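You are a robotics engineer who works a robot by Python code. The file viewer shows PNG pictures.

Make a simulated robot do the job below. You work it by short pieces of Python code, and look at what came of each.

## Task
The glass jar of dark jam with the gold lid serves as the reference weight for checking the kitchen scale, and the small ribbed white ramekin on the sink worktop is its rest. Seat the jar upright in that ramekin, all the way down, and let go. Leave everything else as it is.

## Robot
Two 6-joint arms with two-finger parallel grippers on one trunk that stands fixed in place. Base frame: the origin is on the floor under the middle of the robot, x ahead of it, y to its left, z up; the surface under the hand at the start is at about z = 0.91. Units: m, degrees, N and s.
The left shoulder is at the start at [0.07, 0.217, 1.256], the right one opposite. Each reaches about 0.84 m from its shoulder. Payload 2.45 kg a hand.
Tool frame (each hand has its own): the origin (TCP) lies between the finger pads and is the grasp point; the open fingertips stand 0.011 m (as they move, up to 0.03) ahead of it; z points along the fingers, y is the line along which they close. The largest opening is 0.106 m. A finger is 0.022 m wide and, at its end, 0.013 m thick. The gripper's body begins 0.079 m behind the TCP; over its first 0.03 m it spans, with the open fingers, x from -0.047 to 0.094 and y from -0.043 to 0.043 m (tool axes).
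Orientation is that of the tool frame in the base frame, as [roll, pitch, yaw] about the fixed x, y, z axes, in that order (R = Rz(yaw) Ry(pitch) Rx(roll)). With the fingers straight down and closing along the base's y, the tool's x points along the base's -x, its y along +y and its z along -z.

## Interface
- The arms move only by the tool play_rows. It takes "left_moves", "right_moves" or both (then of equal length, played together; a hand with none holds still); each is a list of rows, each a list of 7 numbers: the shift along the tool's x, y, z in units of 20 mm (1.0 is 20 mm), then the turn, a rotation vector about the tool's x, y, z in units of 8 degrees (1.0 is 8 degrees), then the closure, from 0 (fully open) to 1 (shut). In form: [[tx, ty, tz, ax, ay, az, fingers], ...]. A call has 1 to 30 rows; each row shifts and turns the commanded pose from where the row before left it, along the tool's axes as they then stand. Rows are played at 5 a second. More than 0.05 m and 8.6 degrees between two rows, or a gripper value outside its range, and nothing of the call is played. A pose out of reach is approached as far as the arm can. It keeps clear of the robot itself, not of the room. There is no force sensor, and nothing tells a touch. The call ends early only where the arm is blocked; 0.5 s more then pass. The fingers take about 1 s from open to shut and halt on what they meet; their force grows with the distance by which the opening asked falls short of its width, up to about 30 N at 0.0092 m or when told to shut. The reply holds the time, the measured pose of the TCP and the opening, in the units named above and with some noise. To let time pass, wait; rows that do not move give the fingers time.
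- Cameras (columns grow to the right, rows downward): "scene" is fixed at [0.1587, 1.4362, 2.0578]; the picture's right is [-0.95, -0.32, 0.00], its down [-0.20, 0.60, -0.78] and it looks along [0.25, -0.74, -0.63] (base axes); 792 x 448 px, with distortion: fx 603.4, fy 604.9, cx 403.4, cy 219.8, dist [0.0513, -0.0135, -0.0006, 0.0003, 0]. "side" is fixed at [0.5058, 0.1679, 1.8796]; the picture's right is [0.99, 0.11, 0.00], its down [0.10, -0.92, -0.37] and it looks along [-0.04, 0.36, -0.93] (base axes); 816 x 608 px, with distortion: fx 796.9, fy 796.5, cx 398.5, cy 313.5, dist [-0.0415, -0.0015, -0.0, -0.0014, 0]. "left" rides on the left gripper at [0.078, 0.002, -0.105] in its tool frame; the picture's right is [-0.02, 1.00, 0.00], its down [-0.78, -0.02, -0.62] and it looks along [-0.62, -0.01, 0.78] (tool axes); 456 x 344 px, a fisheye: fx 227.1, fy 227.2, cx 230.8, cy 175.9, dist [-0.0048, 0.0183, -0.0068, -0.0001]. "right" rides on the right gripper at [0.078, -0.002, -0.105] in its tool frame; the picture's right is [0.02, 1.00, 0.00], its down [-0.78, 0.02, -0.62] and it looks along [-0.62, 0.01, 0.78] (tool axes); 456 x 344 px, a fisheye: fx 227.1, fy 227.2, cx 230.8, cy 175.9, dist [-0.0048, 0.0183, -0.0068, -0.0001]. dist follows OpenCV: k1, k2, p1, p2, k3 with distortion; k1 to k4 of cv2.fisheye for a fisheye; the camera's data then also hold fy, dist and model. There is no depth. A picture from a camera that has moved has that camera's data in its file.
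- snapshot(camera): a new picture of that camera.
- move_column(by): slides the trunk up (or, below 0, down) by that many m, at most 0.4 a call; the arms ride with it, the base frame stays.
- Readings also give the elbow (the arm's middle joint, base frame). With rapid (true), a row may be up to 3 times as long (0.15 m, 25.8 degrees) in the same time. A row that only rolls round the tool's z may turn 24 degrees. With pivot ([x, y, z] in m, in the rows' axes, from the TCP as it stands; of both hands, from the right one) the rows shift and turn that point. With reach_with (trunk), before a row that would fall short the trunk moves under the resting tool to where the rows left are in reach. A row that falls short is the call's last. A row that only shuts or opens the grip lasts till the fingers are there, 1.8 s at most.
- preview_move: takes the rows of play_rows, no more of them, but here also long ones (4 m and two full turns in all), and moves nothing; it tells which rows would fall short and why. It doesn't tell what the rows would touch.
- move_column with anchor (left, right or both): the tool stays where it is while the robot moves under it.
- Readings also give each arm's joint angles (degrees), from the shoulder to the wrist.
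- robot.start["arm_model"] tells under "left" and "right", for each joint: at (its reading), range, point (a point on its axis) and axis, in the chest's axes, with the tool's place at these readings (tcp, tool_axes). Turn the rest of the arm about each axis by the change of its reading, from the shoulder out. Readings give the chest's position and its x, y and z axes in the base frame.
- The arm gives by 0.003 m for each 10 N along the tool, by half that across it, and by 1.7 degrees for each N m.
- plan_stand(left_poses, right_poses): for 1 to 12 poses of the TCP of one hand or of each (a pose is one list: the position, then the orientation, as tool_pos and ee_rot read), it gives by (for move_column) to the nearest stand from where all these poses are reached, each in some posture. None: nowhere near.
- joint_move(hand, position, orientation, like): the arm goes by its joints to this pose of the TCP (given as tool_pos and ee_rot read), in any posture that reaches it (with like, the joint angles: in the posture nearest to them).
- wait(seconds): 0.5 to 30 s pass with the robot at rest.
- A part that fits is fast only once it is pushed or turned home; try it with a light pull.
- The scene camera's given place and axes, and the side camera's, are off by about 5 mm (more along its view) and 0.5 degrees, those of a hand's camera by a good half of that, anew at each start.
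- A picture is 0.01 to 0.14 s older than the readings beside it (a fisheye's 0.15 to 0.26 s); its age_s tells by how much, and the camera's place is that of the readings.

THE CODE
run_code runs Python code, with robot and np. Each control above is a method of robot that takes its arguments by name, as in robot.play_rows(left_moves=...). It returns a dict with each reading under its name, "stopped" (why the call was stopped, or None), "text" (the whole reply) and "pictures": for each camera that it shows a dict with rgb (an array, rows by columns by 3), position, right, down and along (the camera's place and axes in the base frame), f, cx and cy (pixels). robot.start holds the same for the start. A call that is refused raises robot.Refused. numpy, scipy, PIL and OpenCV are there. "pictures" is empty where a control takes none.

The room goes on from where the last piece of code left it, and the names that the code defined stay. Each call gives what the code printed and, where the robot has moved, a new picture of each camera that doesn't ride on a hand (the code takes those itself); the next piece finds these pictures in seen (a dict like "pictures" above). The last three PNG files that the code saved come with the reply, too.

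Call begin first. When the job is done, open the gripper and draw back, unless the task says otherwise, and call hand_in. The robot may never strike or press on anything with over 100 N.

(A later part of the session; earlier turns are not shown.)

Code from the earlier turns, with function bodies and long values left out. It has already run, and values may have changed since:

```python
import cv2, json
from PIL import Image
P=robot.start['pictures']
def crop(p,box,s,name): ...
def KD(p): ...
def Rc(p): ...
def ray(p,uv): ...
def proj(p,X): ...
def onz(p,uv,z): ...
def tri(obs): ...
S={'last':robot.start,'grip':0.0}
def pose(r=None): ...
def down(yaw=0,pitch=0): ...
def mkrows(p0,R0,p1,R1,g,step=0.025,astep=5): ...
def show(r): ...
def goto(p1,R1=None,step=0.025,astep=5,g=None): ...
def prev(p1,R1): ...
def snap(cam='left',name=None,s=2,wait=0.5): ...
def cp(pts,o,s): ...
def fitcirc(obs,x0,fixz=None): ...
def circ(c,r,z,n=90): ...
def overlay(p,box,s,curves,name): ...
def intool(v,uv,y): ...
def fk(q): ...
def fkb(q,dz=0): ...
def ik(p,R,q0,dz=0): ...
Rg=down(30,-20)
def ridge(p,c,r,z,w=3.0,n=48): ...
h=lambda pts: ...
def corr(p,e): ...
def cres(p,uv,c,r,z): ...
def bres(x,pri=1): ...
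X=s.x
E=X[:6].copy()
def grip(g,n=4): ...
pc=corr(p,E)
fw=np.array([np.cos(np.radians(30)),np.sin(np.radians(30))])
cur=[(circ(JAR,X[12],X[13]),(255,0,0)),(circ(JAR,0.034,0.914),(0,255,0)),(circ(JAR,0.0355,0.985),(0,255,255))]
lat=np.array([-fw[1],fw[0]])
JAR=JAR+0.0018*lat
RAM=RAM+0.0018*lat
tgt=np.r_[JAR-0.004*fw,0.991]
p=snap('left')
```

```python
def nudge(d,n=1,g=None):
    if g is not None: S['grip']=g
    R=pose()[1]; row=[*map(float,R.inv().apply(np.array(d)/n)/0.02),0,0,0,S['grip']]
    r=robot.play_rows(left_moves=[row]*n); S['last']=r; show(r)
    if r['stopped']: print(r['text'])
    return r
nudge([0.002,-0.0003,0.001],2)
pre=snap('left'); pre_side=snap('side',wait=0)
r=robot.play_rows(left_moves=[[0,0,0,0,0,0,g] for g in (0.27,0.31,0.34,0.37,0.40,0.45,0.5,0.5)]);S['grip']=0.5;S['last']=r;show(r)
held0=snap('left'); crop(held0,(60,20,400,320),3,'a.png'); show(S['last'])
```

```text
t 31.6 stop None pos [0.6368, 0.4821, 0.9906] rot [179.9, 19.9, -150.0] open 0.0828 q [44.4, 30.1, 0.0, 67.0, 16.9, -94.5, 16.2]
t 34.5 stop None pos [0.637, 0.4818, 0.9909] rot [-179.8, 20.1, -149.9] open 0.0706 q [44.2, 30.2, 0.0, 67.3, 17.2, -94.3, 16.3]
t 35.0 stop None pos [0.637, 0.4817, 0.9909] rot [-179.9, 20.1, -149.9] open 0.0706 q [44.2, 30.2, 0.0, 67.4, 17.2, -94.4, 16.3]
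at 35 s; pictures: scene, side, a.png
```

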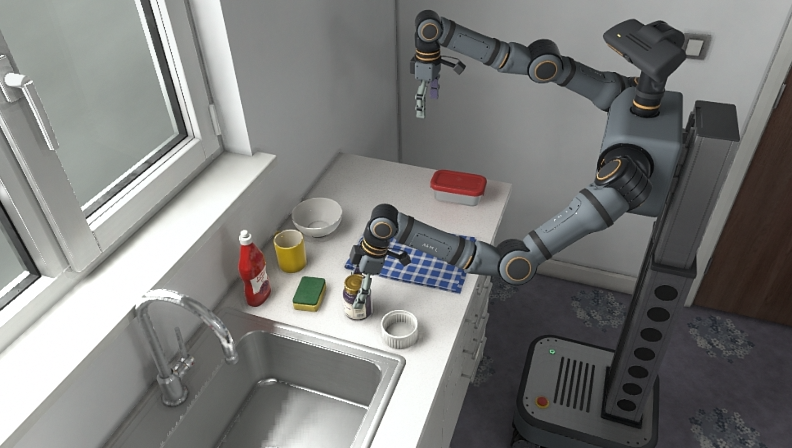

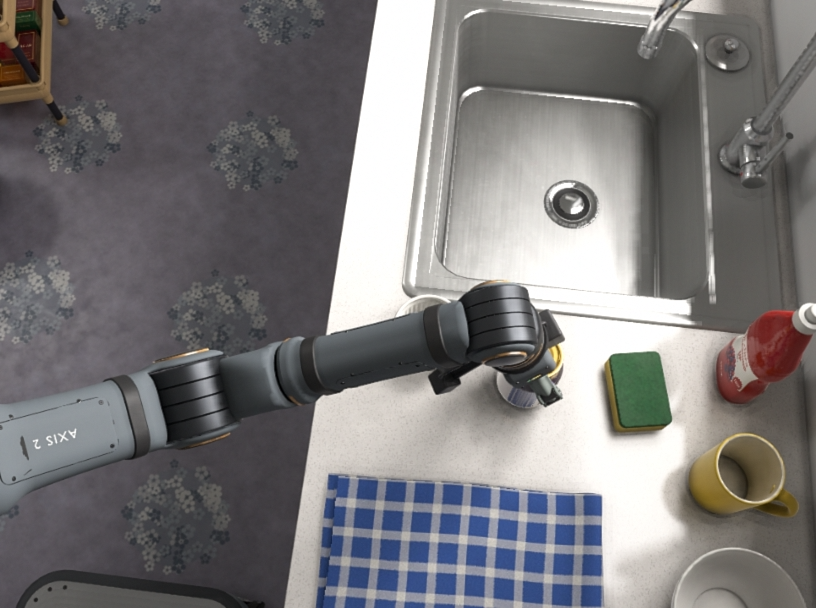

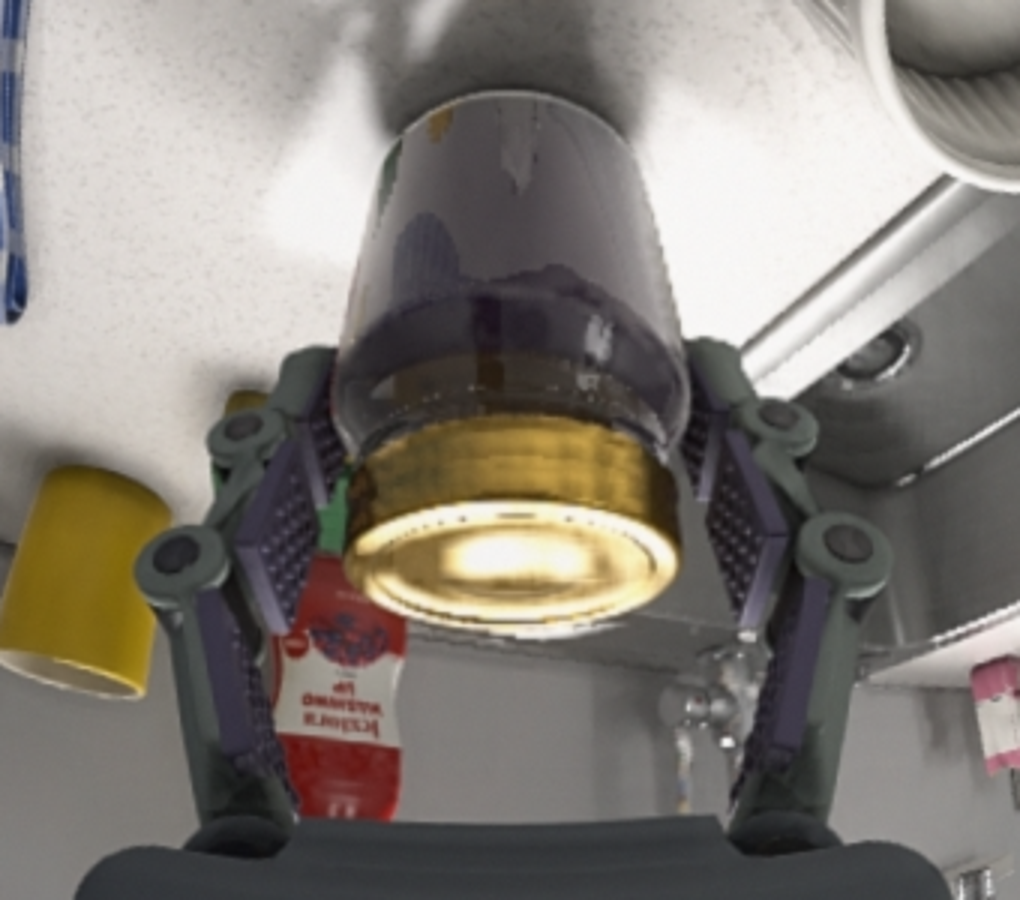

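```python
G0=pose()[0].copy()
nudge([0,0,0.015],4)
h1=snap('left'); show(S['last'])
a=np.array(Image.fromarray(held0['rgb']).crop((130,20,330,260)).resize((600,720),Image.BICUBIC)); b=np.array(Image.fromarray(h1['rgb']).crop((130,20,330,260)).resize((600,720),Image.BICUBIC))
Image.fromarray(np.hstack([a,b])).save('a.png')
```

```text
t 37.4 stop None pos [0.6359, 0.481, 1.0063] rot [179.9, 20.0, -150.0] open 0.0695 q [45.4, 30.4, 0.0, 68.1, 17.0, -96.4, 16.2]
t 37.9 stop None pos [0.6359, 0.481, 1.0063] rot [179.9, 20.0, -150.0] open 0.0695 q [45.4, 30.4, 0.0, 68.1, 17.0, -96.4, 16.2]
at 38 s; pictures: scene, side, a.png
```

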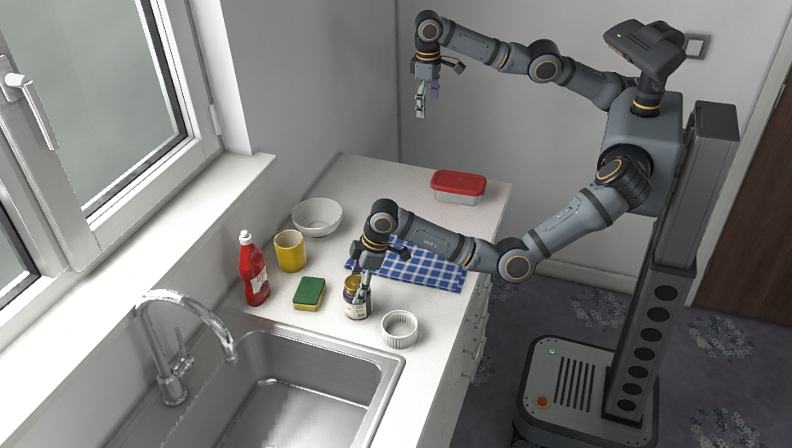

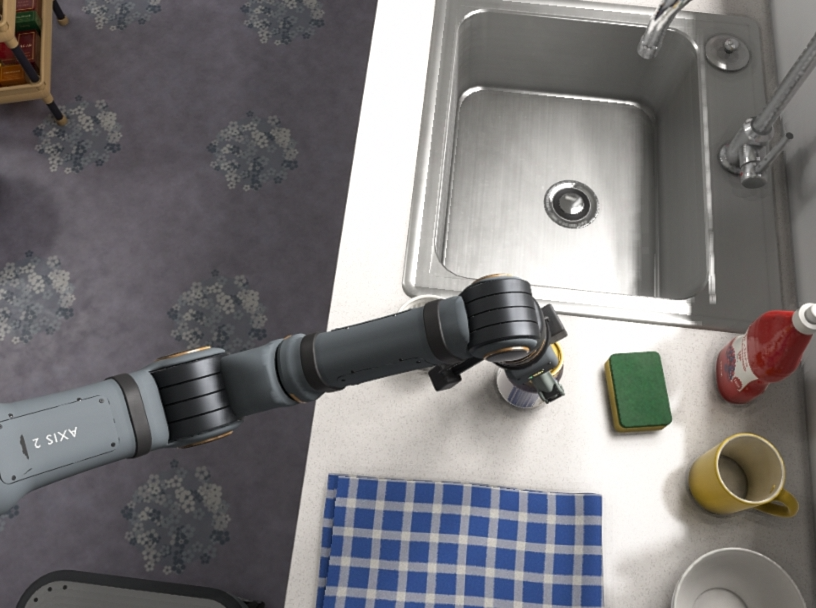

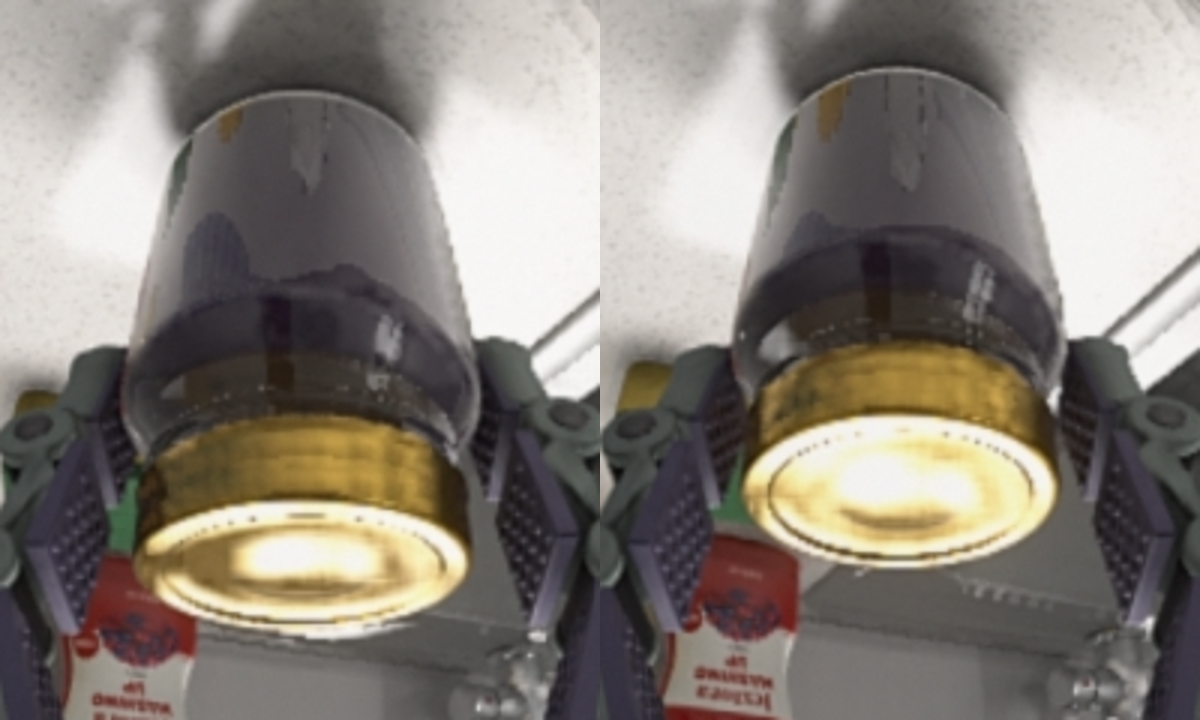

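```python
JE=np.array([0.6395,0.4818])
cur=[(circ(JE,X[12],1.021),(255,0,0)),(circ(JE,0.034,0.914),(0,255,0)),(circ(JE,0.0355,0.985),(0,255,255))]
Image.fromarray(np.hstack([overlay(corr(v,E),(130,20,330,260),3,cur,None) for v in (held0,h1)])).save('a.png')
def zoom(p,box,s): return np.array(Image.fromarray(p['rgb']).crop(box).resize(((box[2]-box[0])*s,(box[3]-box[1])*s),Image.BICUBIC))
Image.fromarray(np.hstack([zoom(v,(325,255,395,330),8) for v in (P['scene'],seen['scene'])])).save('b.png')
Image.fromarray(np.hstack([zoom(v,(480,320,580,425),6) for v in (P['side'],seen['side'])])).save('c.png')
print(S['last']['text'])
```

```text
time: 37.9
left_tool_pos: [0.6359, 0.481, 1.0063]
left_ee_rot: [179.9, 20.0, -150.0]
left_opening: 0.0695
left_joint angles: [45.4, 30.4, 0.0, 68.1, 17.0, -96.4, 16.2]
left_elbow: [0.2759, 0.3675, 1.0996]
right_tool_pos: [0.6069, 0.0093, 1.2691]
right_ee_rot: [-179.9, -0.2, -180.0]
right_opening: 0.1062
right_joint angles: [110.6, -21.1, 0.0, 5.4, 7.9, -114.4, 23.1]
right_elbow: [0.3201, -0.1112, 1.3812]
trunk travel left (down, up): [-0.729, 0.211]
chest position: [0.0043, 0.0028, 1.256]
chest axes: [[1.0, 0.0, -0.0038], [0.0, 1.0, -0.0018], [0.0038, 0.0018, 1.0]]
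at 38 s; pictures: a.png, b.png, c.png
```

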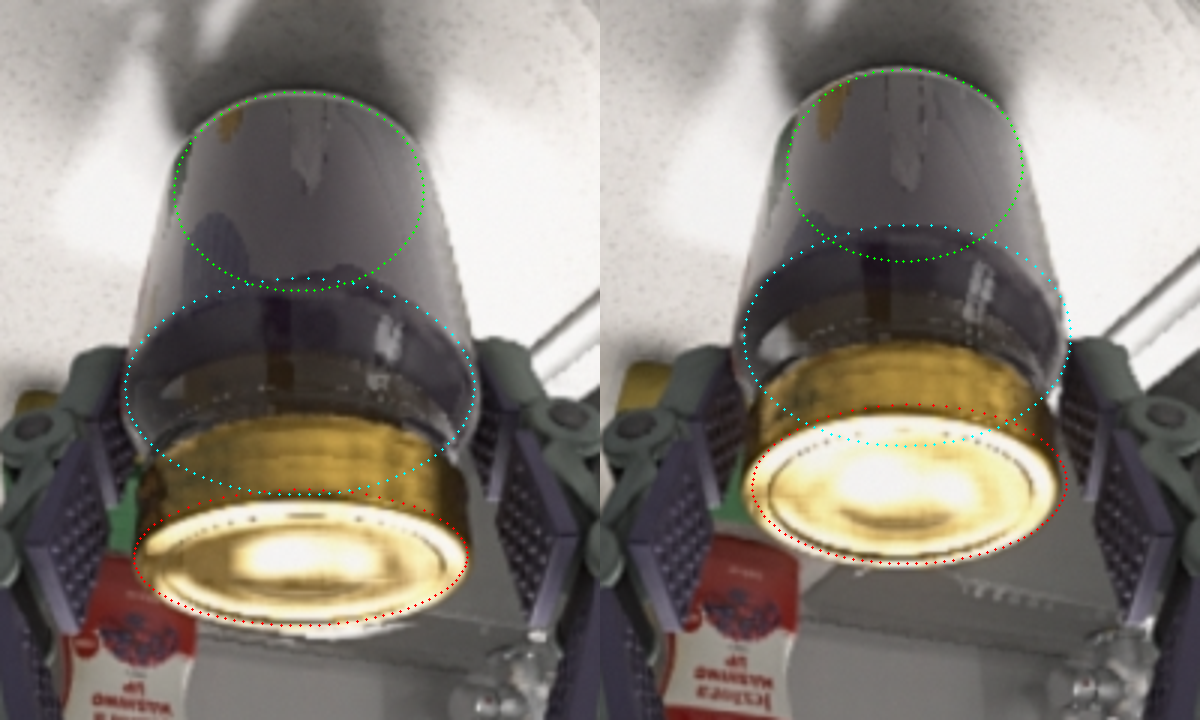

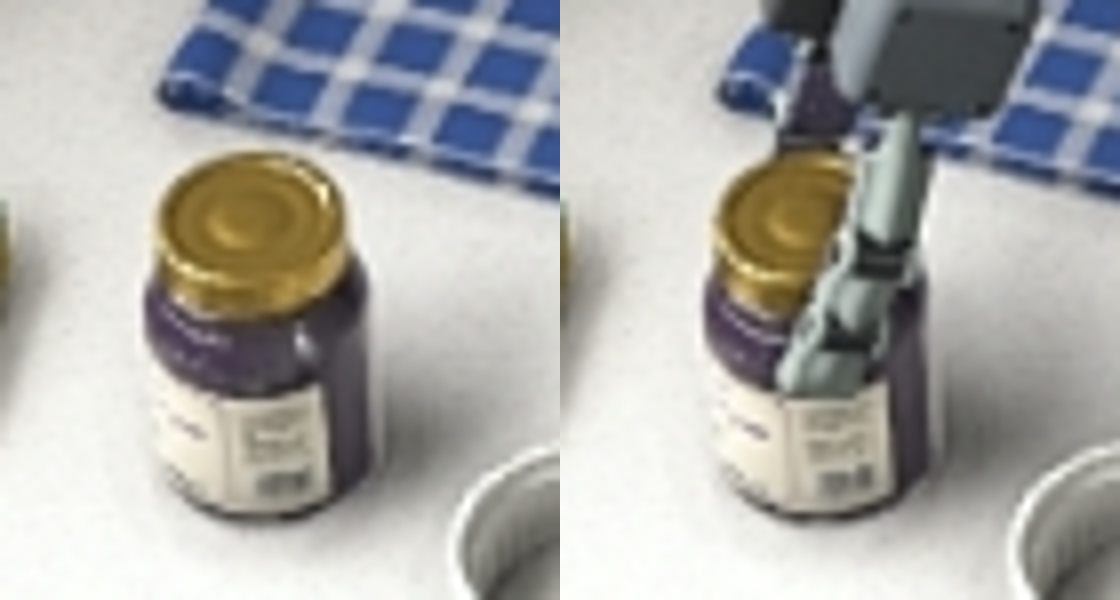

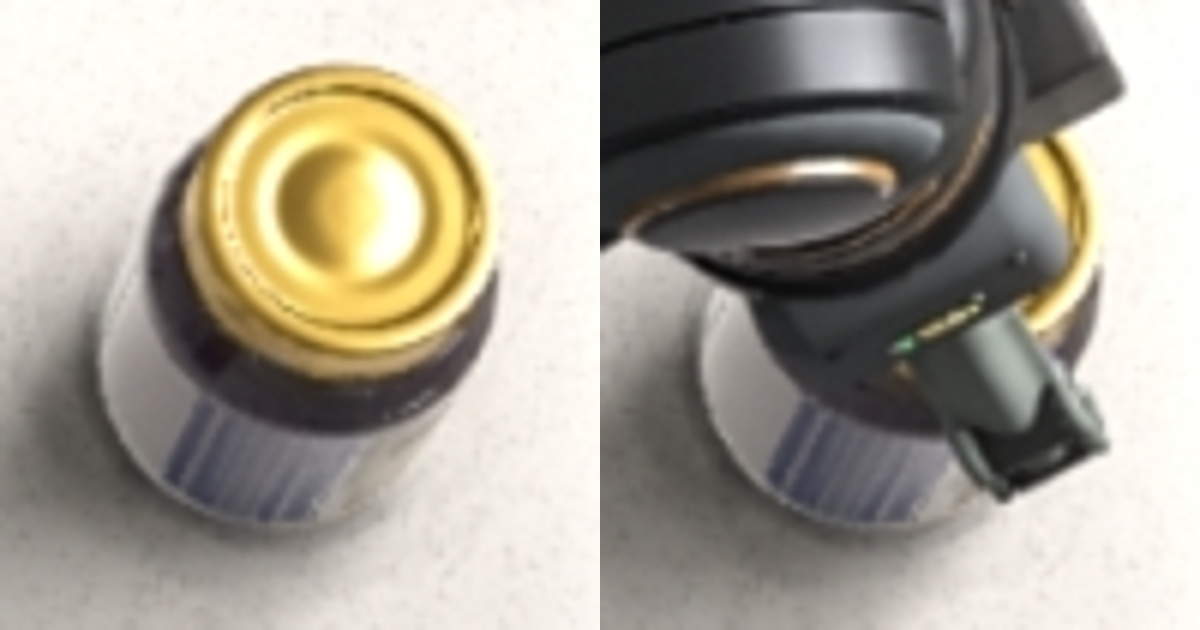

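```python
grip(0.2,4)
goto([0.6355,0.4816,0.988],Rg,step=0.006)
S['last']=robot.wait(seconds=0.5); show(S['last'])
r=robot.play_rows(left_moves=[[0,0,0,0,0,0,g] for g in (0.28,0.33,0.38,0.5,1,1,1)]);S['grip']=1.0;S['last']=r;show(r)
held0=snap('left',wait=1.0); show(S['last'])
H=[held0]
for i in range(2):
    nudge([0,0,0.003],2); H.append(snap('left')); show(S['last'])
Image.fromarray(np.hstack([zoom(v,(150,30,310,250),3) for v in H])).save('a.png')
```

```text
t 39.8 stop None pos [0.6367, 0.4814, 1.0059] rot [180.0, 19.9, -150.0] open 0.0844 q [45.6, 30.3, 0.0, 67.9, 17.0, -96.4, 16.2]
t 40.9 stop None pos [0.6357, 0.4823, 0.9886] rot [179.9, 19.9, -149.9] open 0.0844 q [44.0, 30.3, 0.0, 67.3, 17.3, -94.3, 16.3]
t 41.4 stop None pos [0.6356, 0.4824, 0.9883] rot [179.9, 19.9, -149.9] open 0.0844 q [44.0, 30.3, 0.0, 67.2, 17.3, -94.3, 16.3]
t 43.9 stop None pos [0.6353, 0.482, 0.9888] rot [-179.8, 20.2, -150.0] open 0.07 q [43.5, 30.5, 0.0, 67.9, 17.7, -94.1, 16.5]
t 44.9 stop None pos [0.6353, 0.482, 0.9888] rot [-179.8, 20.3, -150.0] open 0.07 q [43.5, 30.5, 0.0, 68.0, 17.7, -94.1, 16.5]
t 45.5 stop None pos [0.6355, 0.4821, 0.9889] rot [-179.9, 20.2, -150.0] open 0.07 q [43.8, 30.4, 0.0, 67.7, 17.5, -94.2, 16.4]
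t 46.0 stop None pos [0.6371, 0.4839, 0.9903] rot [-179.9, 20.1, -150.0] open 0.07 q [43.9, 30.5, 0.0, 67.6, 17.5, -94.3, 16.3]
t 47.0 stop None pos [0.635, 0.483, 0.993] rot [-179.9, 20.2, -150.0] open 0.07 q [44.0, 30.5, 0.0, 68.0, 17.5, -94.7, 16.4]
t 47.5 stop None pos [0.6351, 0.4832, 0.9932] rot [-179.9, 20.2, -150.0] open 0.07 q [44.0, 30.5, 0.0, 68.0, 17.5, -94.7, 16.4]
at 47 s; pictures: scene, side, a.png
```

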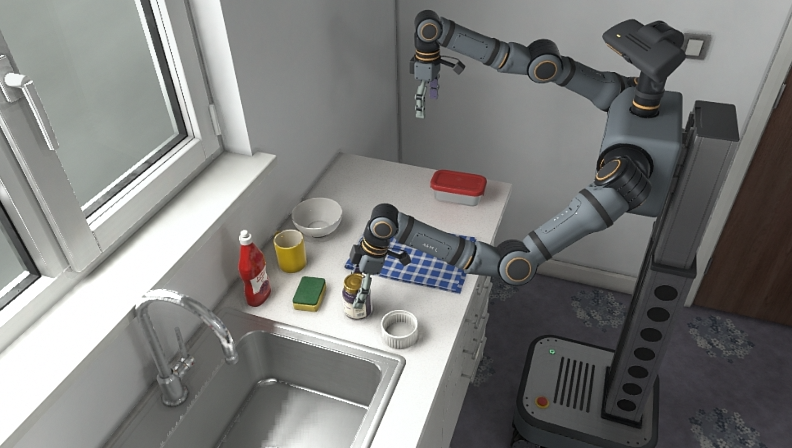

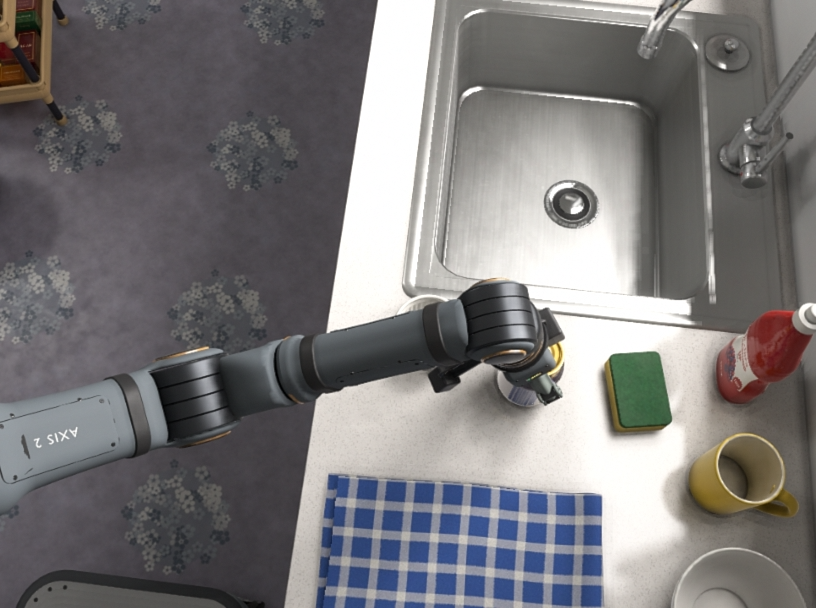

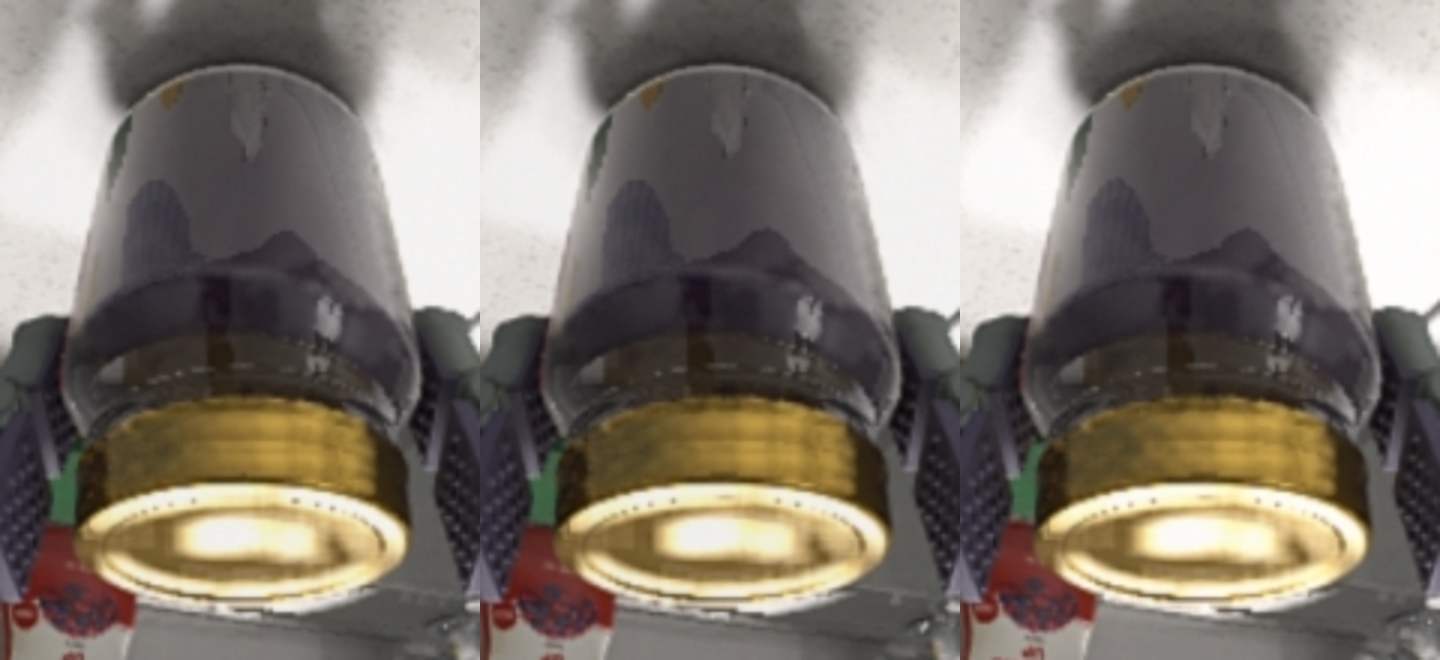

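```python
def slip(a,b,box=(190,140,275,235)):
    A=cv2.cvtColor(a['rgb'],cv2.COLOR_RGB2GRAY).astype(np.float32);B=cv2.cvtColor(b['rgb'],cv2.COLOR_RGB2GRAY).astype(np.float32)
    out=[]
    for bx in (box,(205,44,255,62)):
        m=np.zeros(A.shape,np.uint8);m[bx[1]:bx[3],bx[0]:bx[2]]=1
        W=np.eye(2,3,dtype=np.float32)
        try: out.append(np.round(cv2.findTransformECC(A,B,W,cv2.MOTION_TRANSLATION,(3,100,1e-5),m,3)[1][:,2],2))
        except Exception as e: out.append(None)
    return out
nudge([0,0,0.010],5); H.append(snap('left')); show(S['last'])
H.append(snap('left',wait=2.0)); show(S['last'])
for v in H[1:]: print(slip(H[0],v))
Image.fromarray(np.hstack([zoom(v,(150,30,310,250),3) for v in (H[0],H[-2],H[-1])])).save('a.png')
```

```text
t 48.9 stop None pos [0.636, 0.4825, 1.0044] rot [-179.9, 20.2, -150.0] open 0.07 q [45.0, 30.6, 0.0, 68.5, 17.5, -96.1, 16.3]
t 49.4 stop None pos [0.6359, 0.4825, 1.0045] rot [-179.9, 20.2, -150.0] open 0.07 q [45.0, 30.6, 0.0, 68.5, 17.5, -96.2, 16.3]
t 51.4 stop None pos [0.6359, 0.4825, 1.0044] rot [-179.9, 20.2, -150.0] open 0.07 q [45.0, 30.6, 0.0, 68.5, 17.5, -96.2, 16.3]
[array([-0.03, -0.04], dtype=float32), array([-0.03,  0.03], dtype=float32)]
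[array([ 0.01, -0.07], dtype=float32), array([-0.03,  0.13], dtype=float32)]
[array([-0.17, -0.15], dtype=float32), array([0.02, 0.07], dtype=float32)]
[array([-0.19, -0.14], dtype=float32), array([0.04, 0.08], dtype=float32)]
at 51 s; pictures: scene, side, a.png
```

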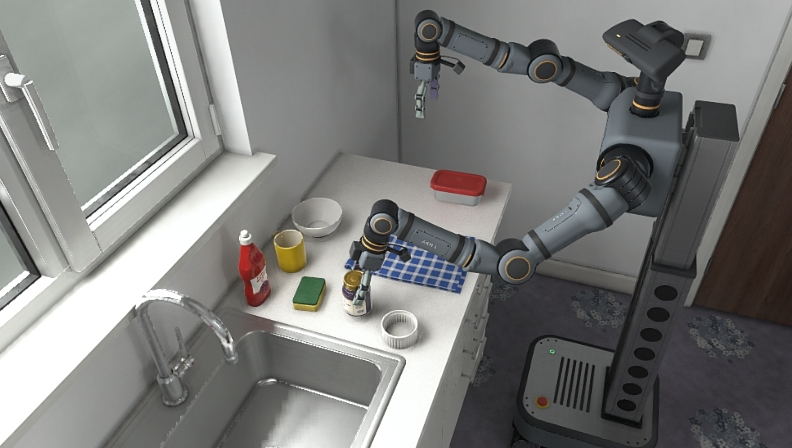

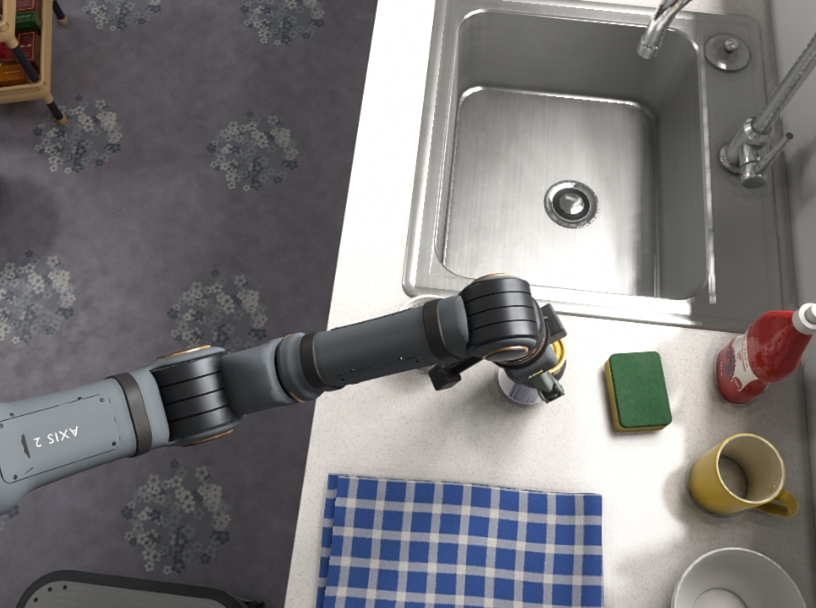

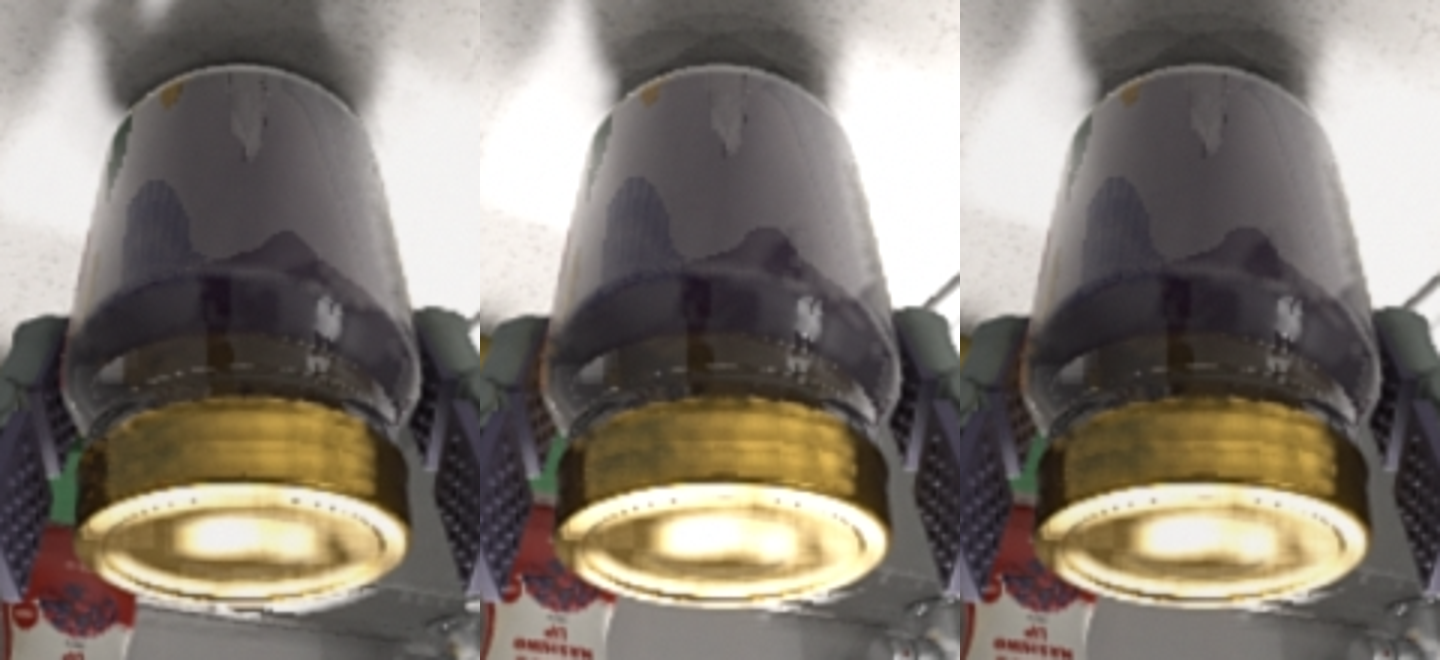

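```python
G0=H[0]['tool'][0].copy(); RG0=H[0]['tool'][1]; print(G0)
def smooth(p1,n,R1=None):
    p0,R0=pose(); d=np.array(p1)-p0
    w=np.sin(np.pi*(np.arange(n)+0.5)/n); w/=w.sum()
    rv=np.zeros(3) if R1 is None else np.degrees((R0.inv()*R1).as_rotvec())/8
    rows=[[*map(float,R0.inv().apply(d*k)/0.02),*map(float,rv*k),S['grip']] for k in w]
    r=robot.play_rows(left_moves=rows); S['last']=r; show(r)
    if r['stopped']: print(r['text'])
T=G0[:2]+(RAM-JAR); print(T)
smooth([0.632,0.4835,1.053],14)
H.append(snap('left')); sl=slip(H[0],H[-1]); print(sl)
if abs(sl[0][1])<1.5 and S['last']['left_opening']>0.0695:
    smooth([*T,1.053],26)
    H.append(snap('left',wait=1.0)); print(slip(H[0],H[-1])); show(S['last'])
crop(H[-1],(110,0,350,240),4,'a.png')
```

```text
[0.6353 0.482  0.9888]
[0.5066 0.5242]
t 54.6 stop None pos [0.6315, 0.4845, 1.0531] rot [-179.9, 20.2, -150.0] open 0.07 q [49.4, 31.6, 0.0, 70.2, 17.5, -102.2, 15.6]
[array([ 0.93, -0.17], dtype=float32), None]
t 61.5 stop None pos [0.5056, 0.523, 1.054] rot [-179.9, 20.2, -150.0] open 0.0699 q [15.8, 70.2, 0.0, 97.8, 60.2, -91.8, 35.5]
[array([ 2.02, -0.26], dtype=float32), None]
t 62.5 stop None pos [0.5056, 0.523, 1.0541] rot [-179.9, 20.2, -150.0] open 0.0699 q [15.8, 70.2, 0.0, 97.8, 60.2, -91.8, 35.6]
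at 63 s; pictures: scene, side, a.png
```

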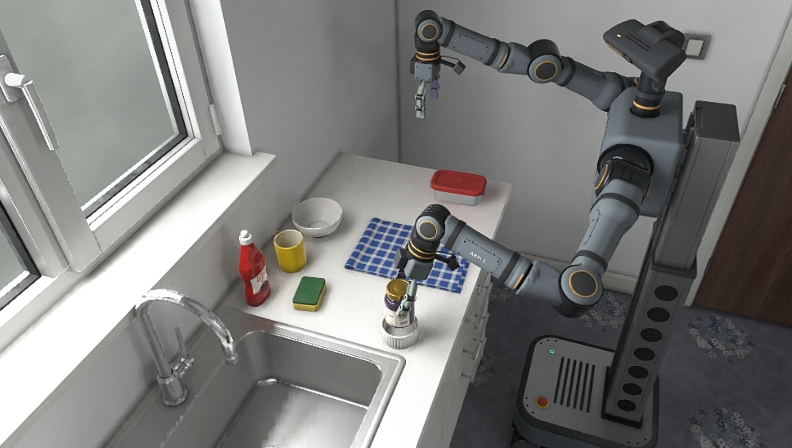

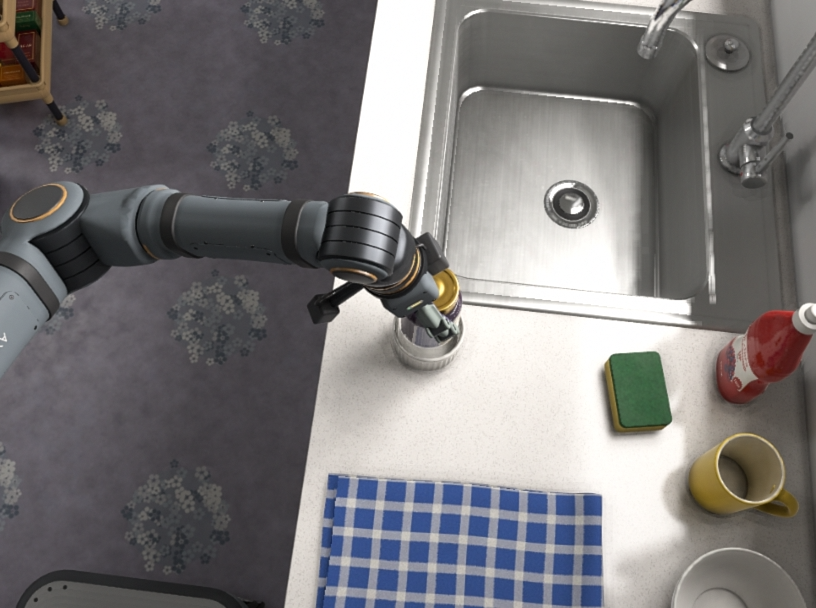

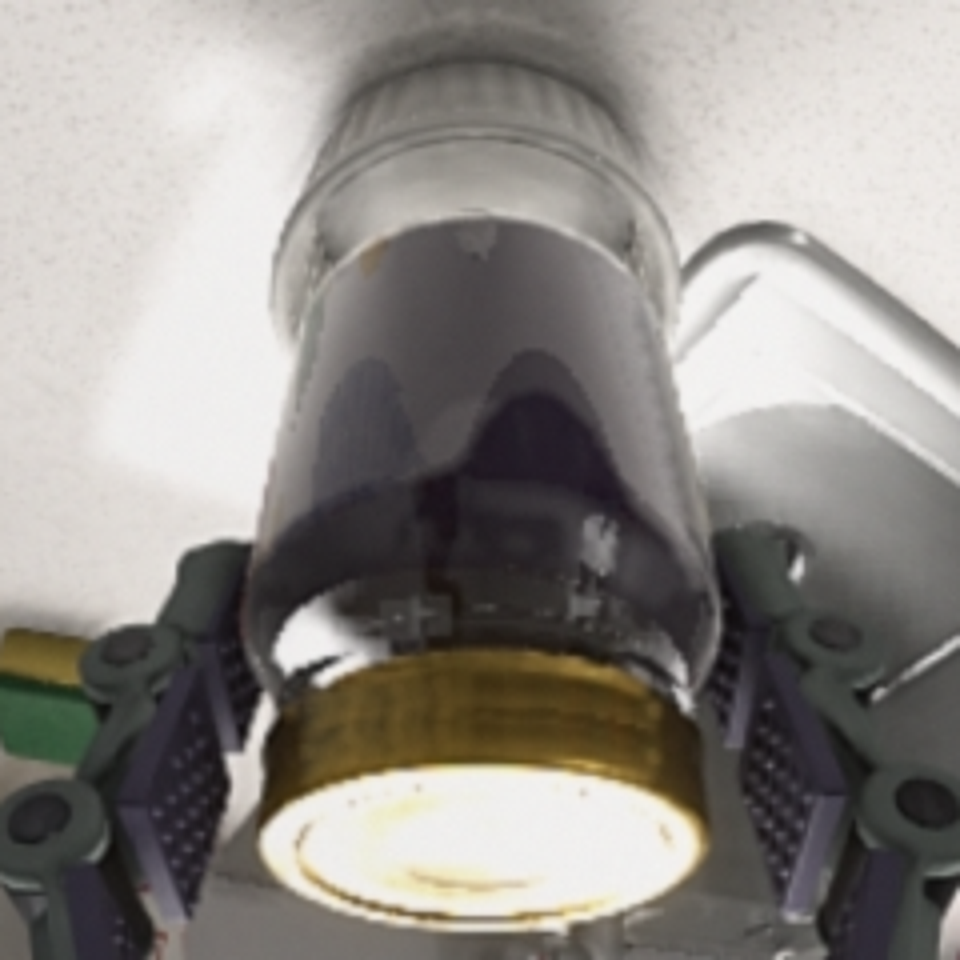

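```python
def inhand(C,v): 
    p,R=v['tool']; return R.apply(RG0.inv().apply(C-G0))+p
RE=np.array([0.5112,0.5238]); JE=np.array([0.6398,0.4816])
def chk(v,name=None,box=(150,0,310,240),s=4):
    cur=[(inhand(circ(JE,X[12],1.022),v),(255,0,0)),(inhand(circ(JE,0.034,0.914),v),(0,255,0)),(circ(RE,X[8],X[9]),(0,0,255))]
    return overlay(corr(v,E),box,s,cur,name)
Image.fromarray(np.hstack([chk(H[0]),chk(H[-1])])).save('a.png')
print(inhand(np.array([[*JE,0.912]]),H[-1]))
Image.fromarray(np.hstack([zoom(seen['scene'],(365,265,435,355),8),cv2.resize(zoom(seen['side'],(380,255,480,380),6),(576,720))])).save('b.png')
```

```text
[[0.5099 0.5226 0.9773]]
at 63 s; pictures: a.png, b.png
```

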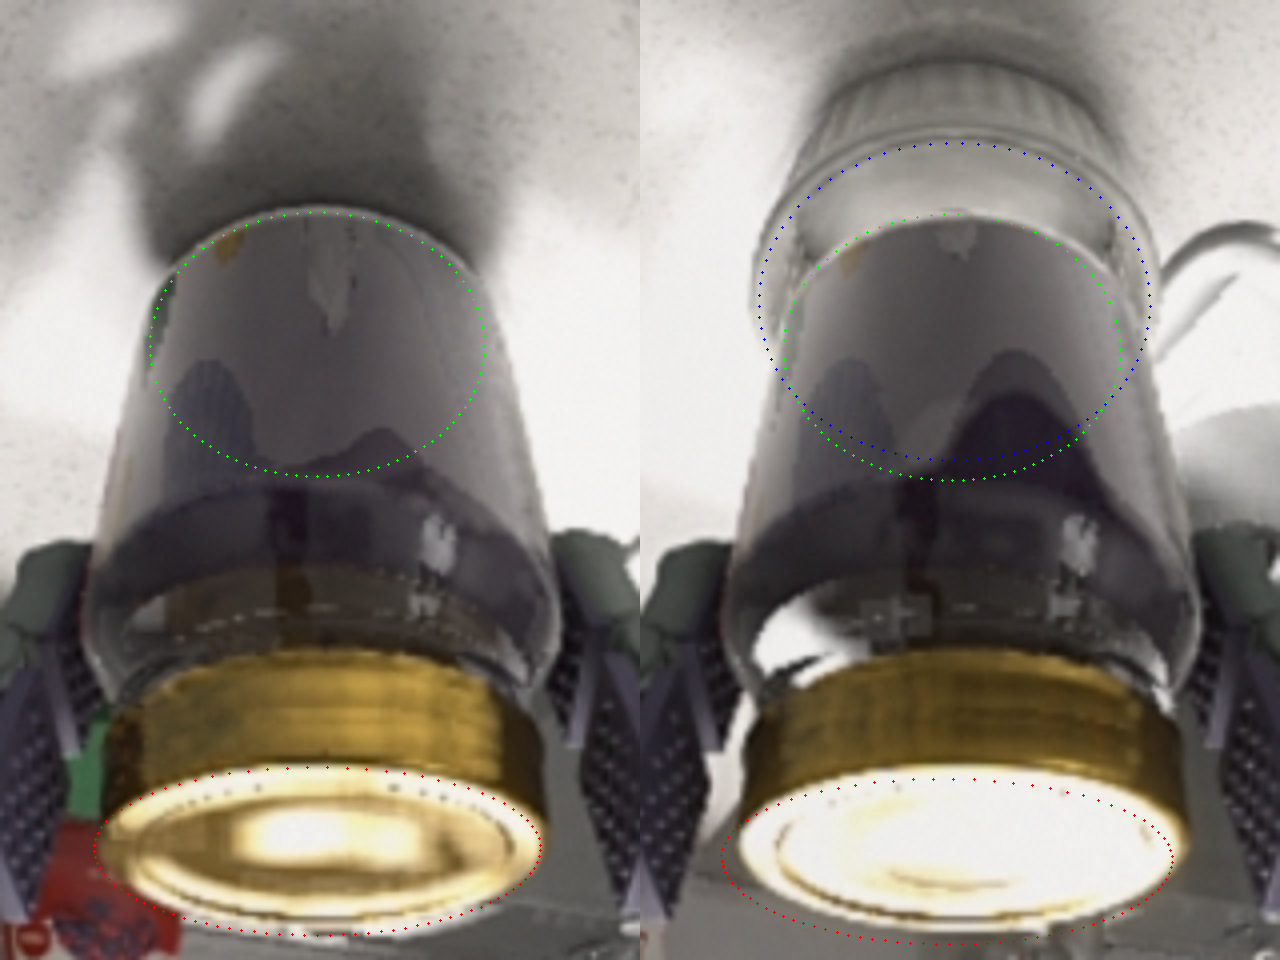

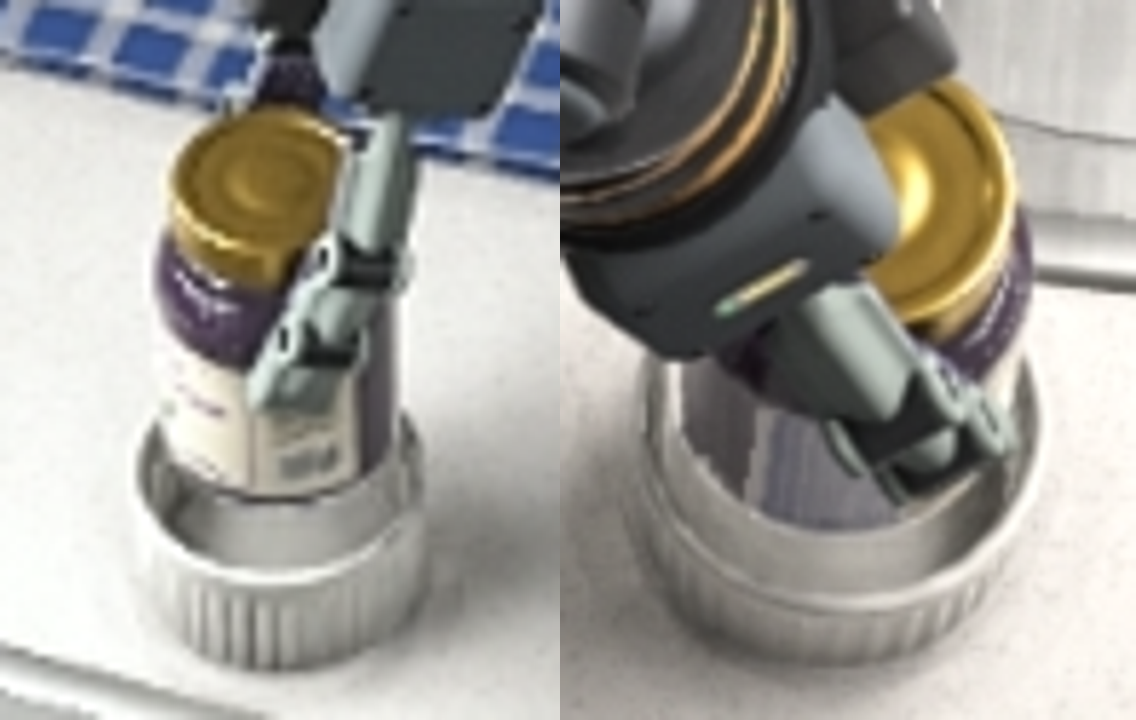

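```python
nudge([0.0005,0.0008,-0.012],5)
H.append(snap('left')); show(S['last'])
sc=snap('scene',wait=0); sd_=snap('side',wait=0)
crop(H[-1],(160,5,300,115),8,'a.png')
Image.fromarray(np.hstack([zoom(sc,(365,275,435,355),9),cv2.resize(zoom(sd_,(380,275,480,380),7),(686,720))])).save('b.png')
```

```text
t 63.9 stop None pos [0.5058, 0.5227, 1.0421] rot [-179.9, 20.2, -150.0] open 0.0699 q [14.5, 69.6, 0.0, 97.7, 59.4, -90.5, 35.7]
t 64.4 stop None pos [0.5058, 0.5227, 1.042] rot [-179.9, 20.2, -150.0] open 0.0699 q [14.4, 69.6, 0.0, 97.7, 59.4, -90.5, 35.7]
at 64 s; pictures: scene, side, a.png, b.png
```

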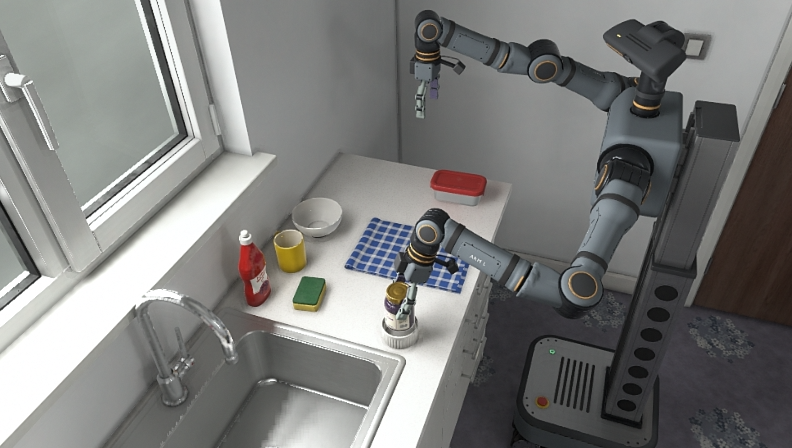

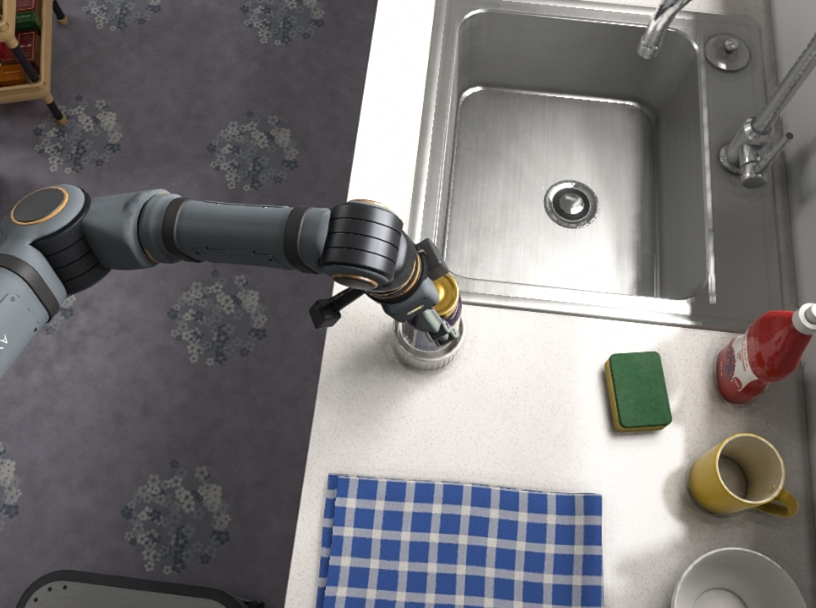

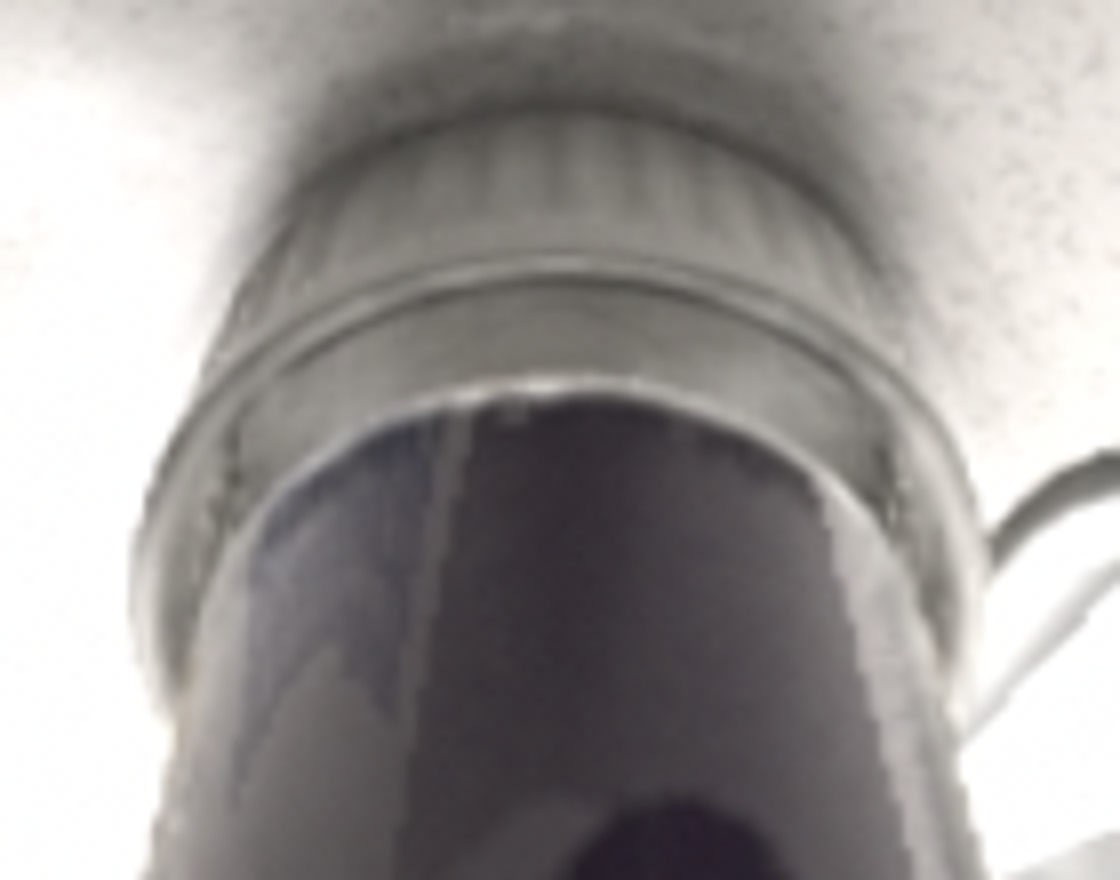

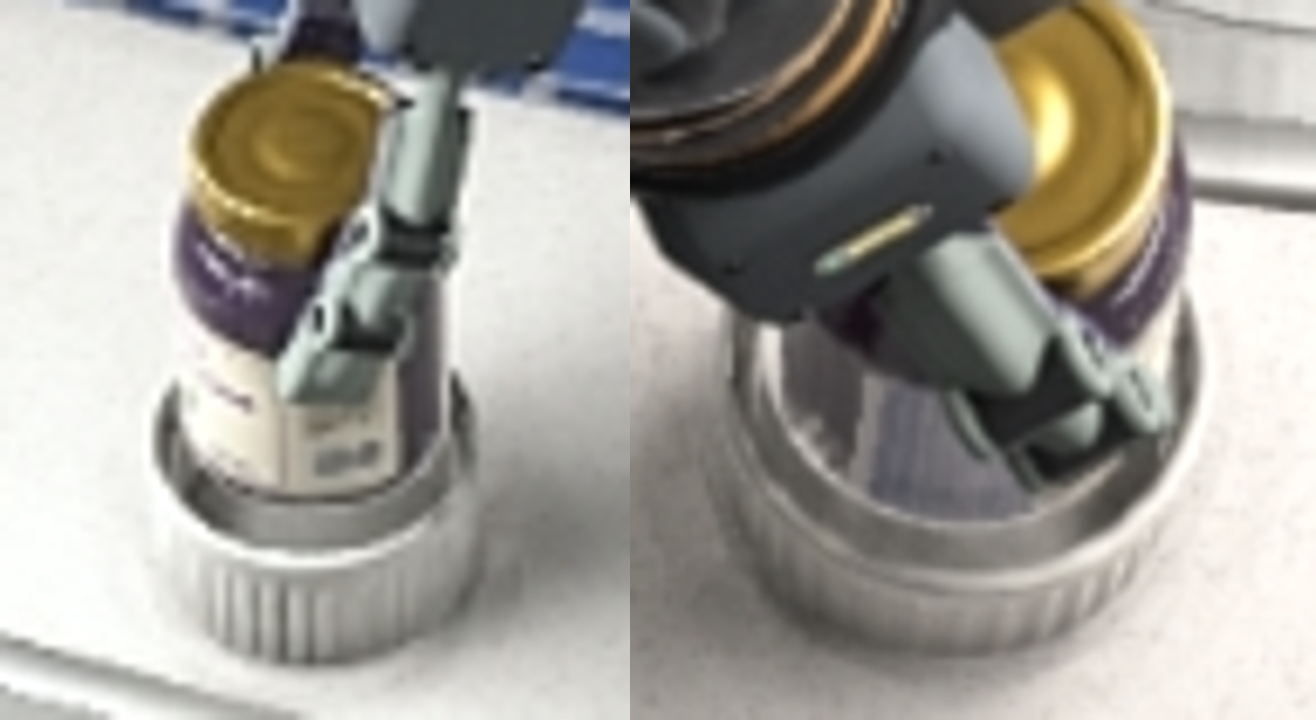

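```python
def look():
    H.append(snap('left')); show(S['last'])
    sc=snap('scene',wait=0); sd_=snap('side',wait=0)
    crop(H[-1],(130,5,330,245),4,'a.png')
    Image.fromarray(np.hstack([zoom(sc,(365,275,435,355),9),cv2.resize(zoom(sd_,(380,275,480,380),7),(686,720))])).save('b.png')
nudge([0,0,-0.022],11)
look()
```

```text
t 67.0 stop None pos [0.5067, 0.5236, 1.0198] rot [-179.9, 20.2, -150.0] open 0.0699 q [11.6, 68.8, 0.0, 97.4, 58.2, -87.6, 35.8]
t 67.5 stop None pos [0.5064, 0.5234, 1.0197] rot [-179.9, 20.2, -150.0] open 0.0699 q [11.5, 68.8, 0.0, 97.4, 58.3, -87.6, 35.8]
at 67 s; pictures: scene, side, a.png, b.png
```

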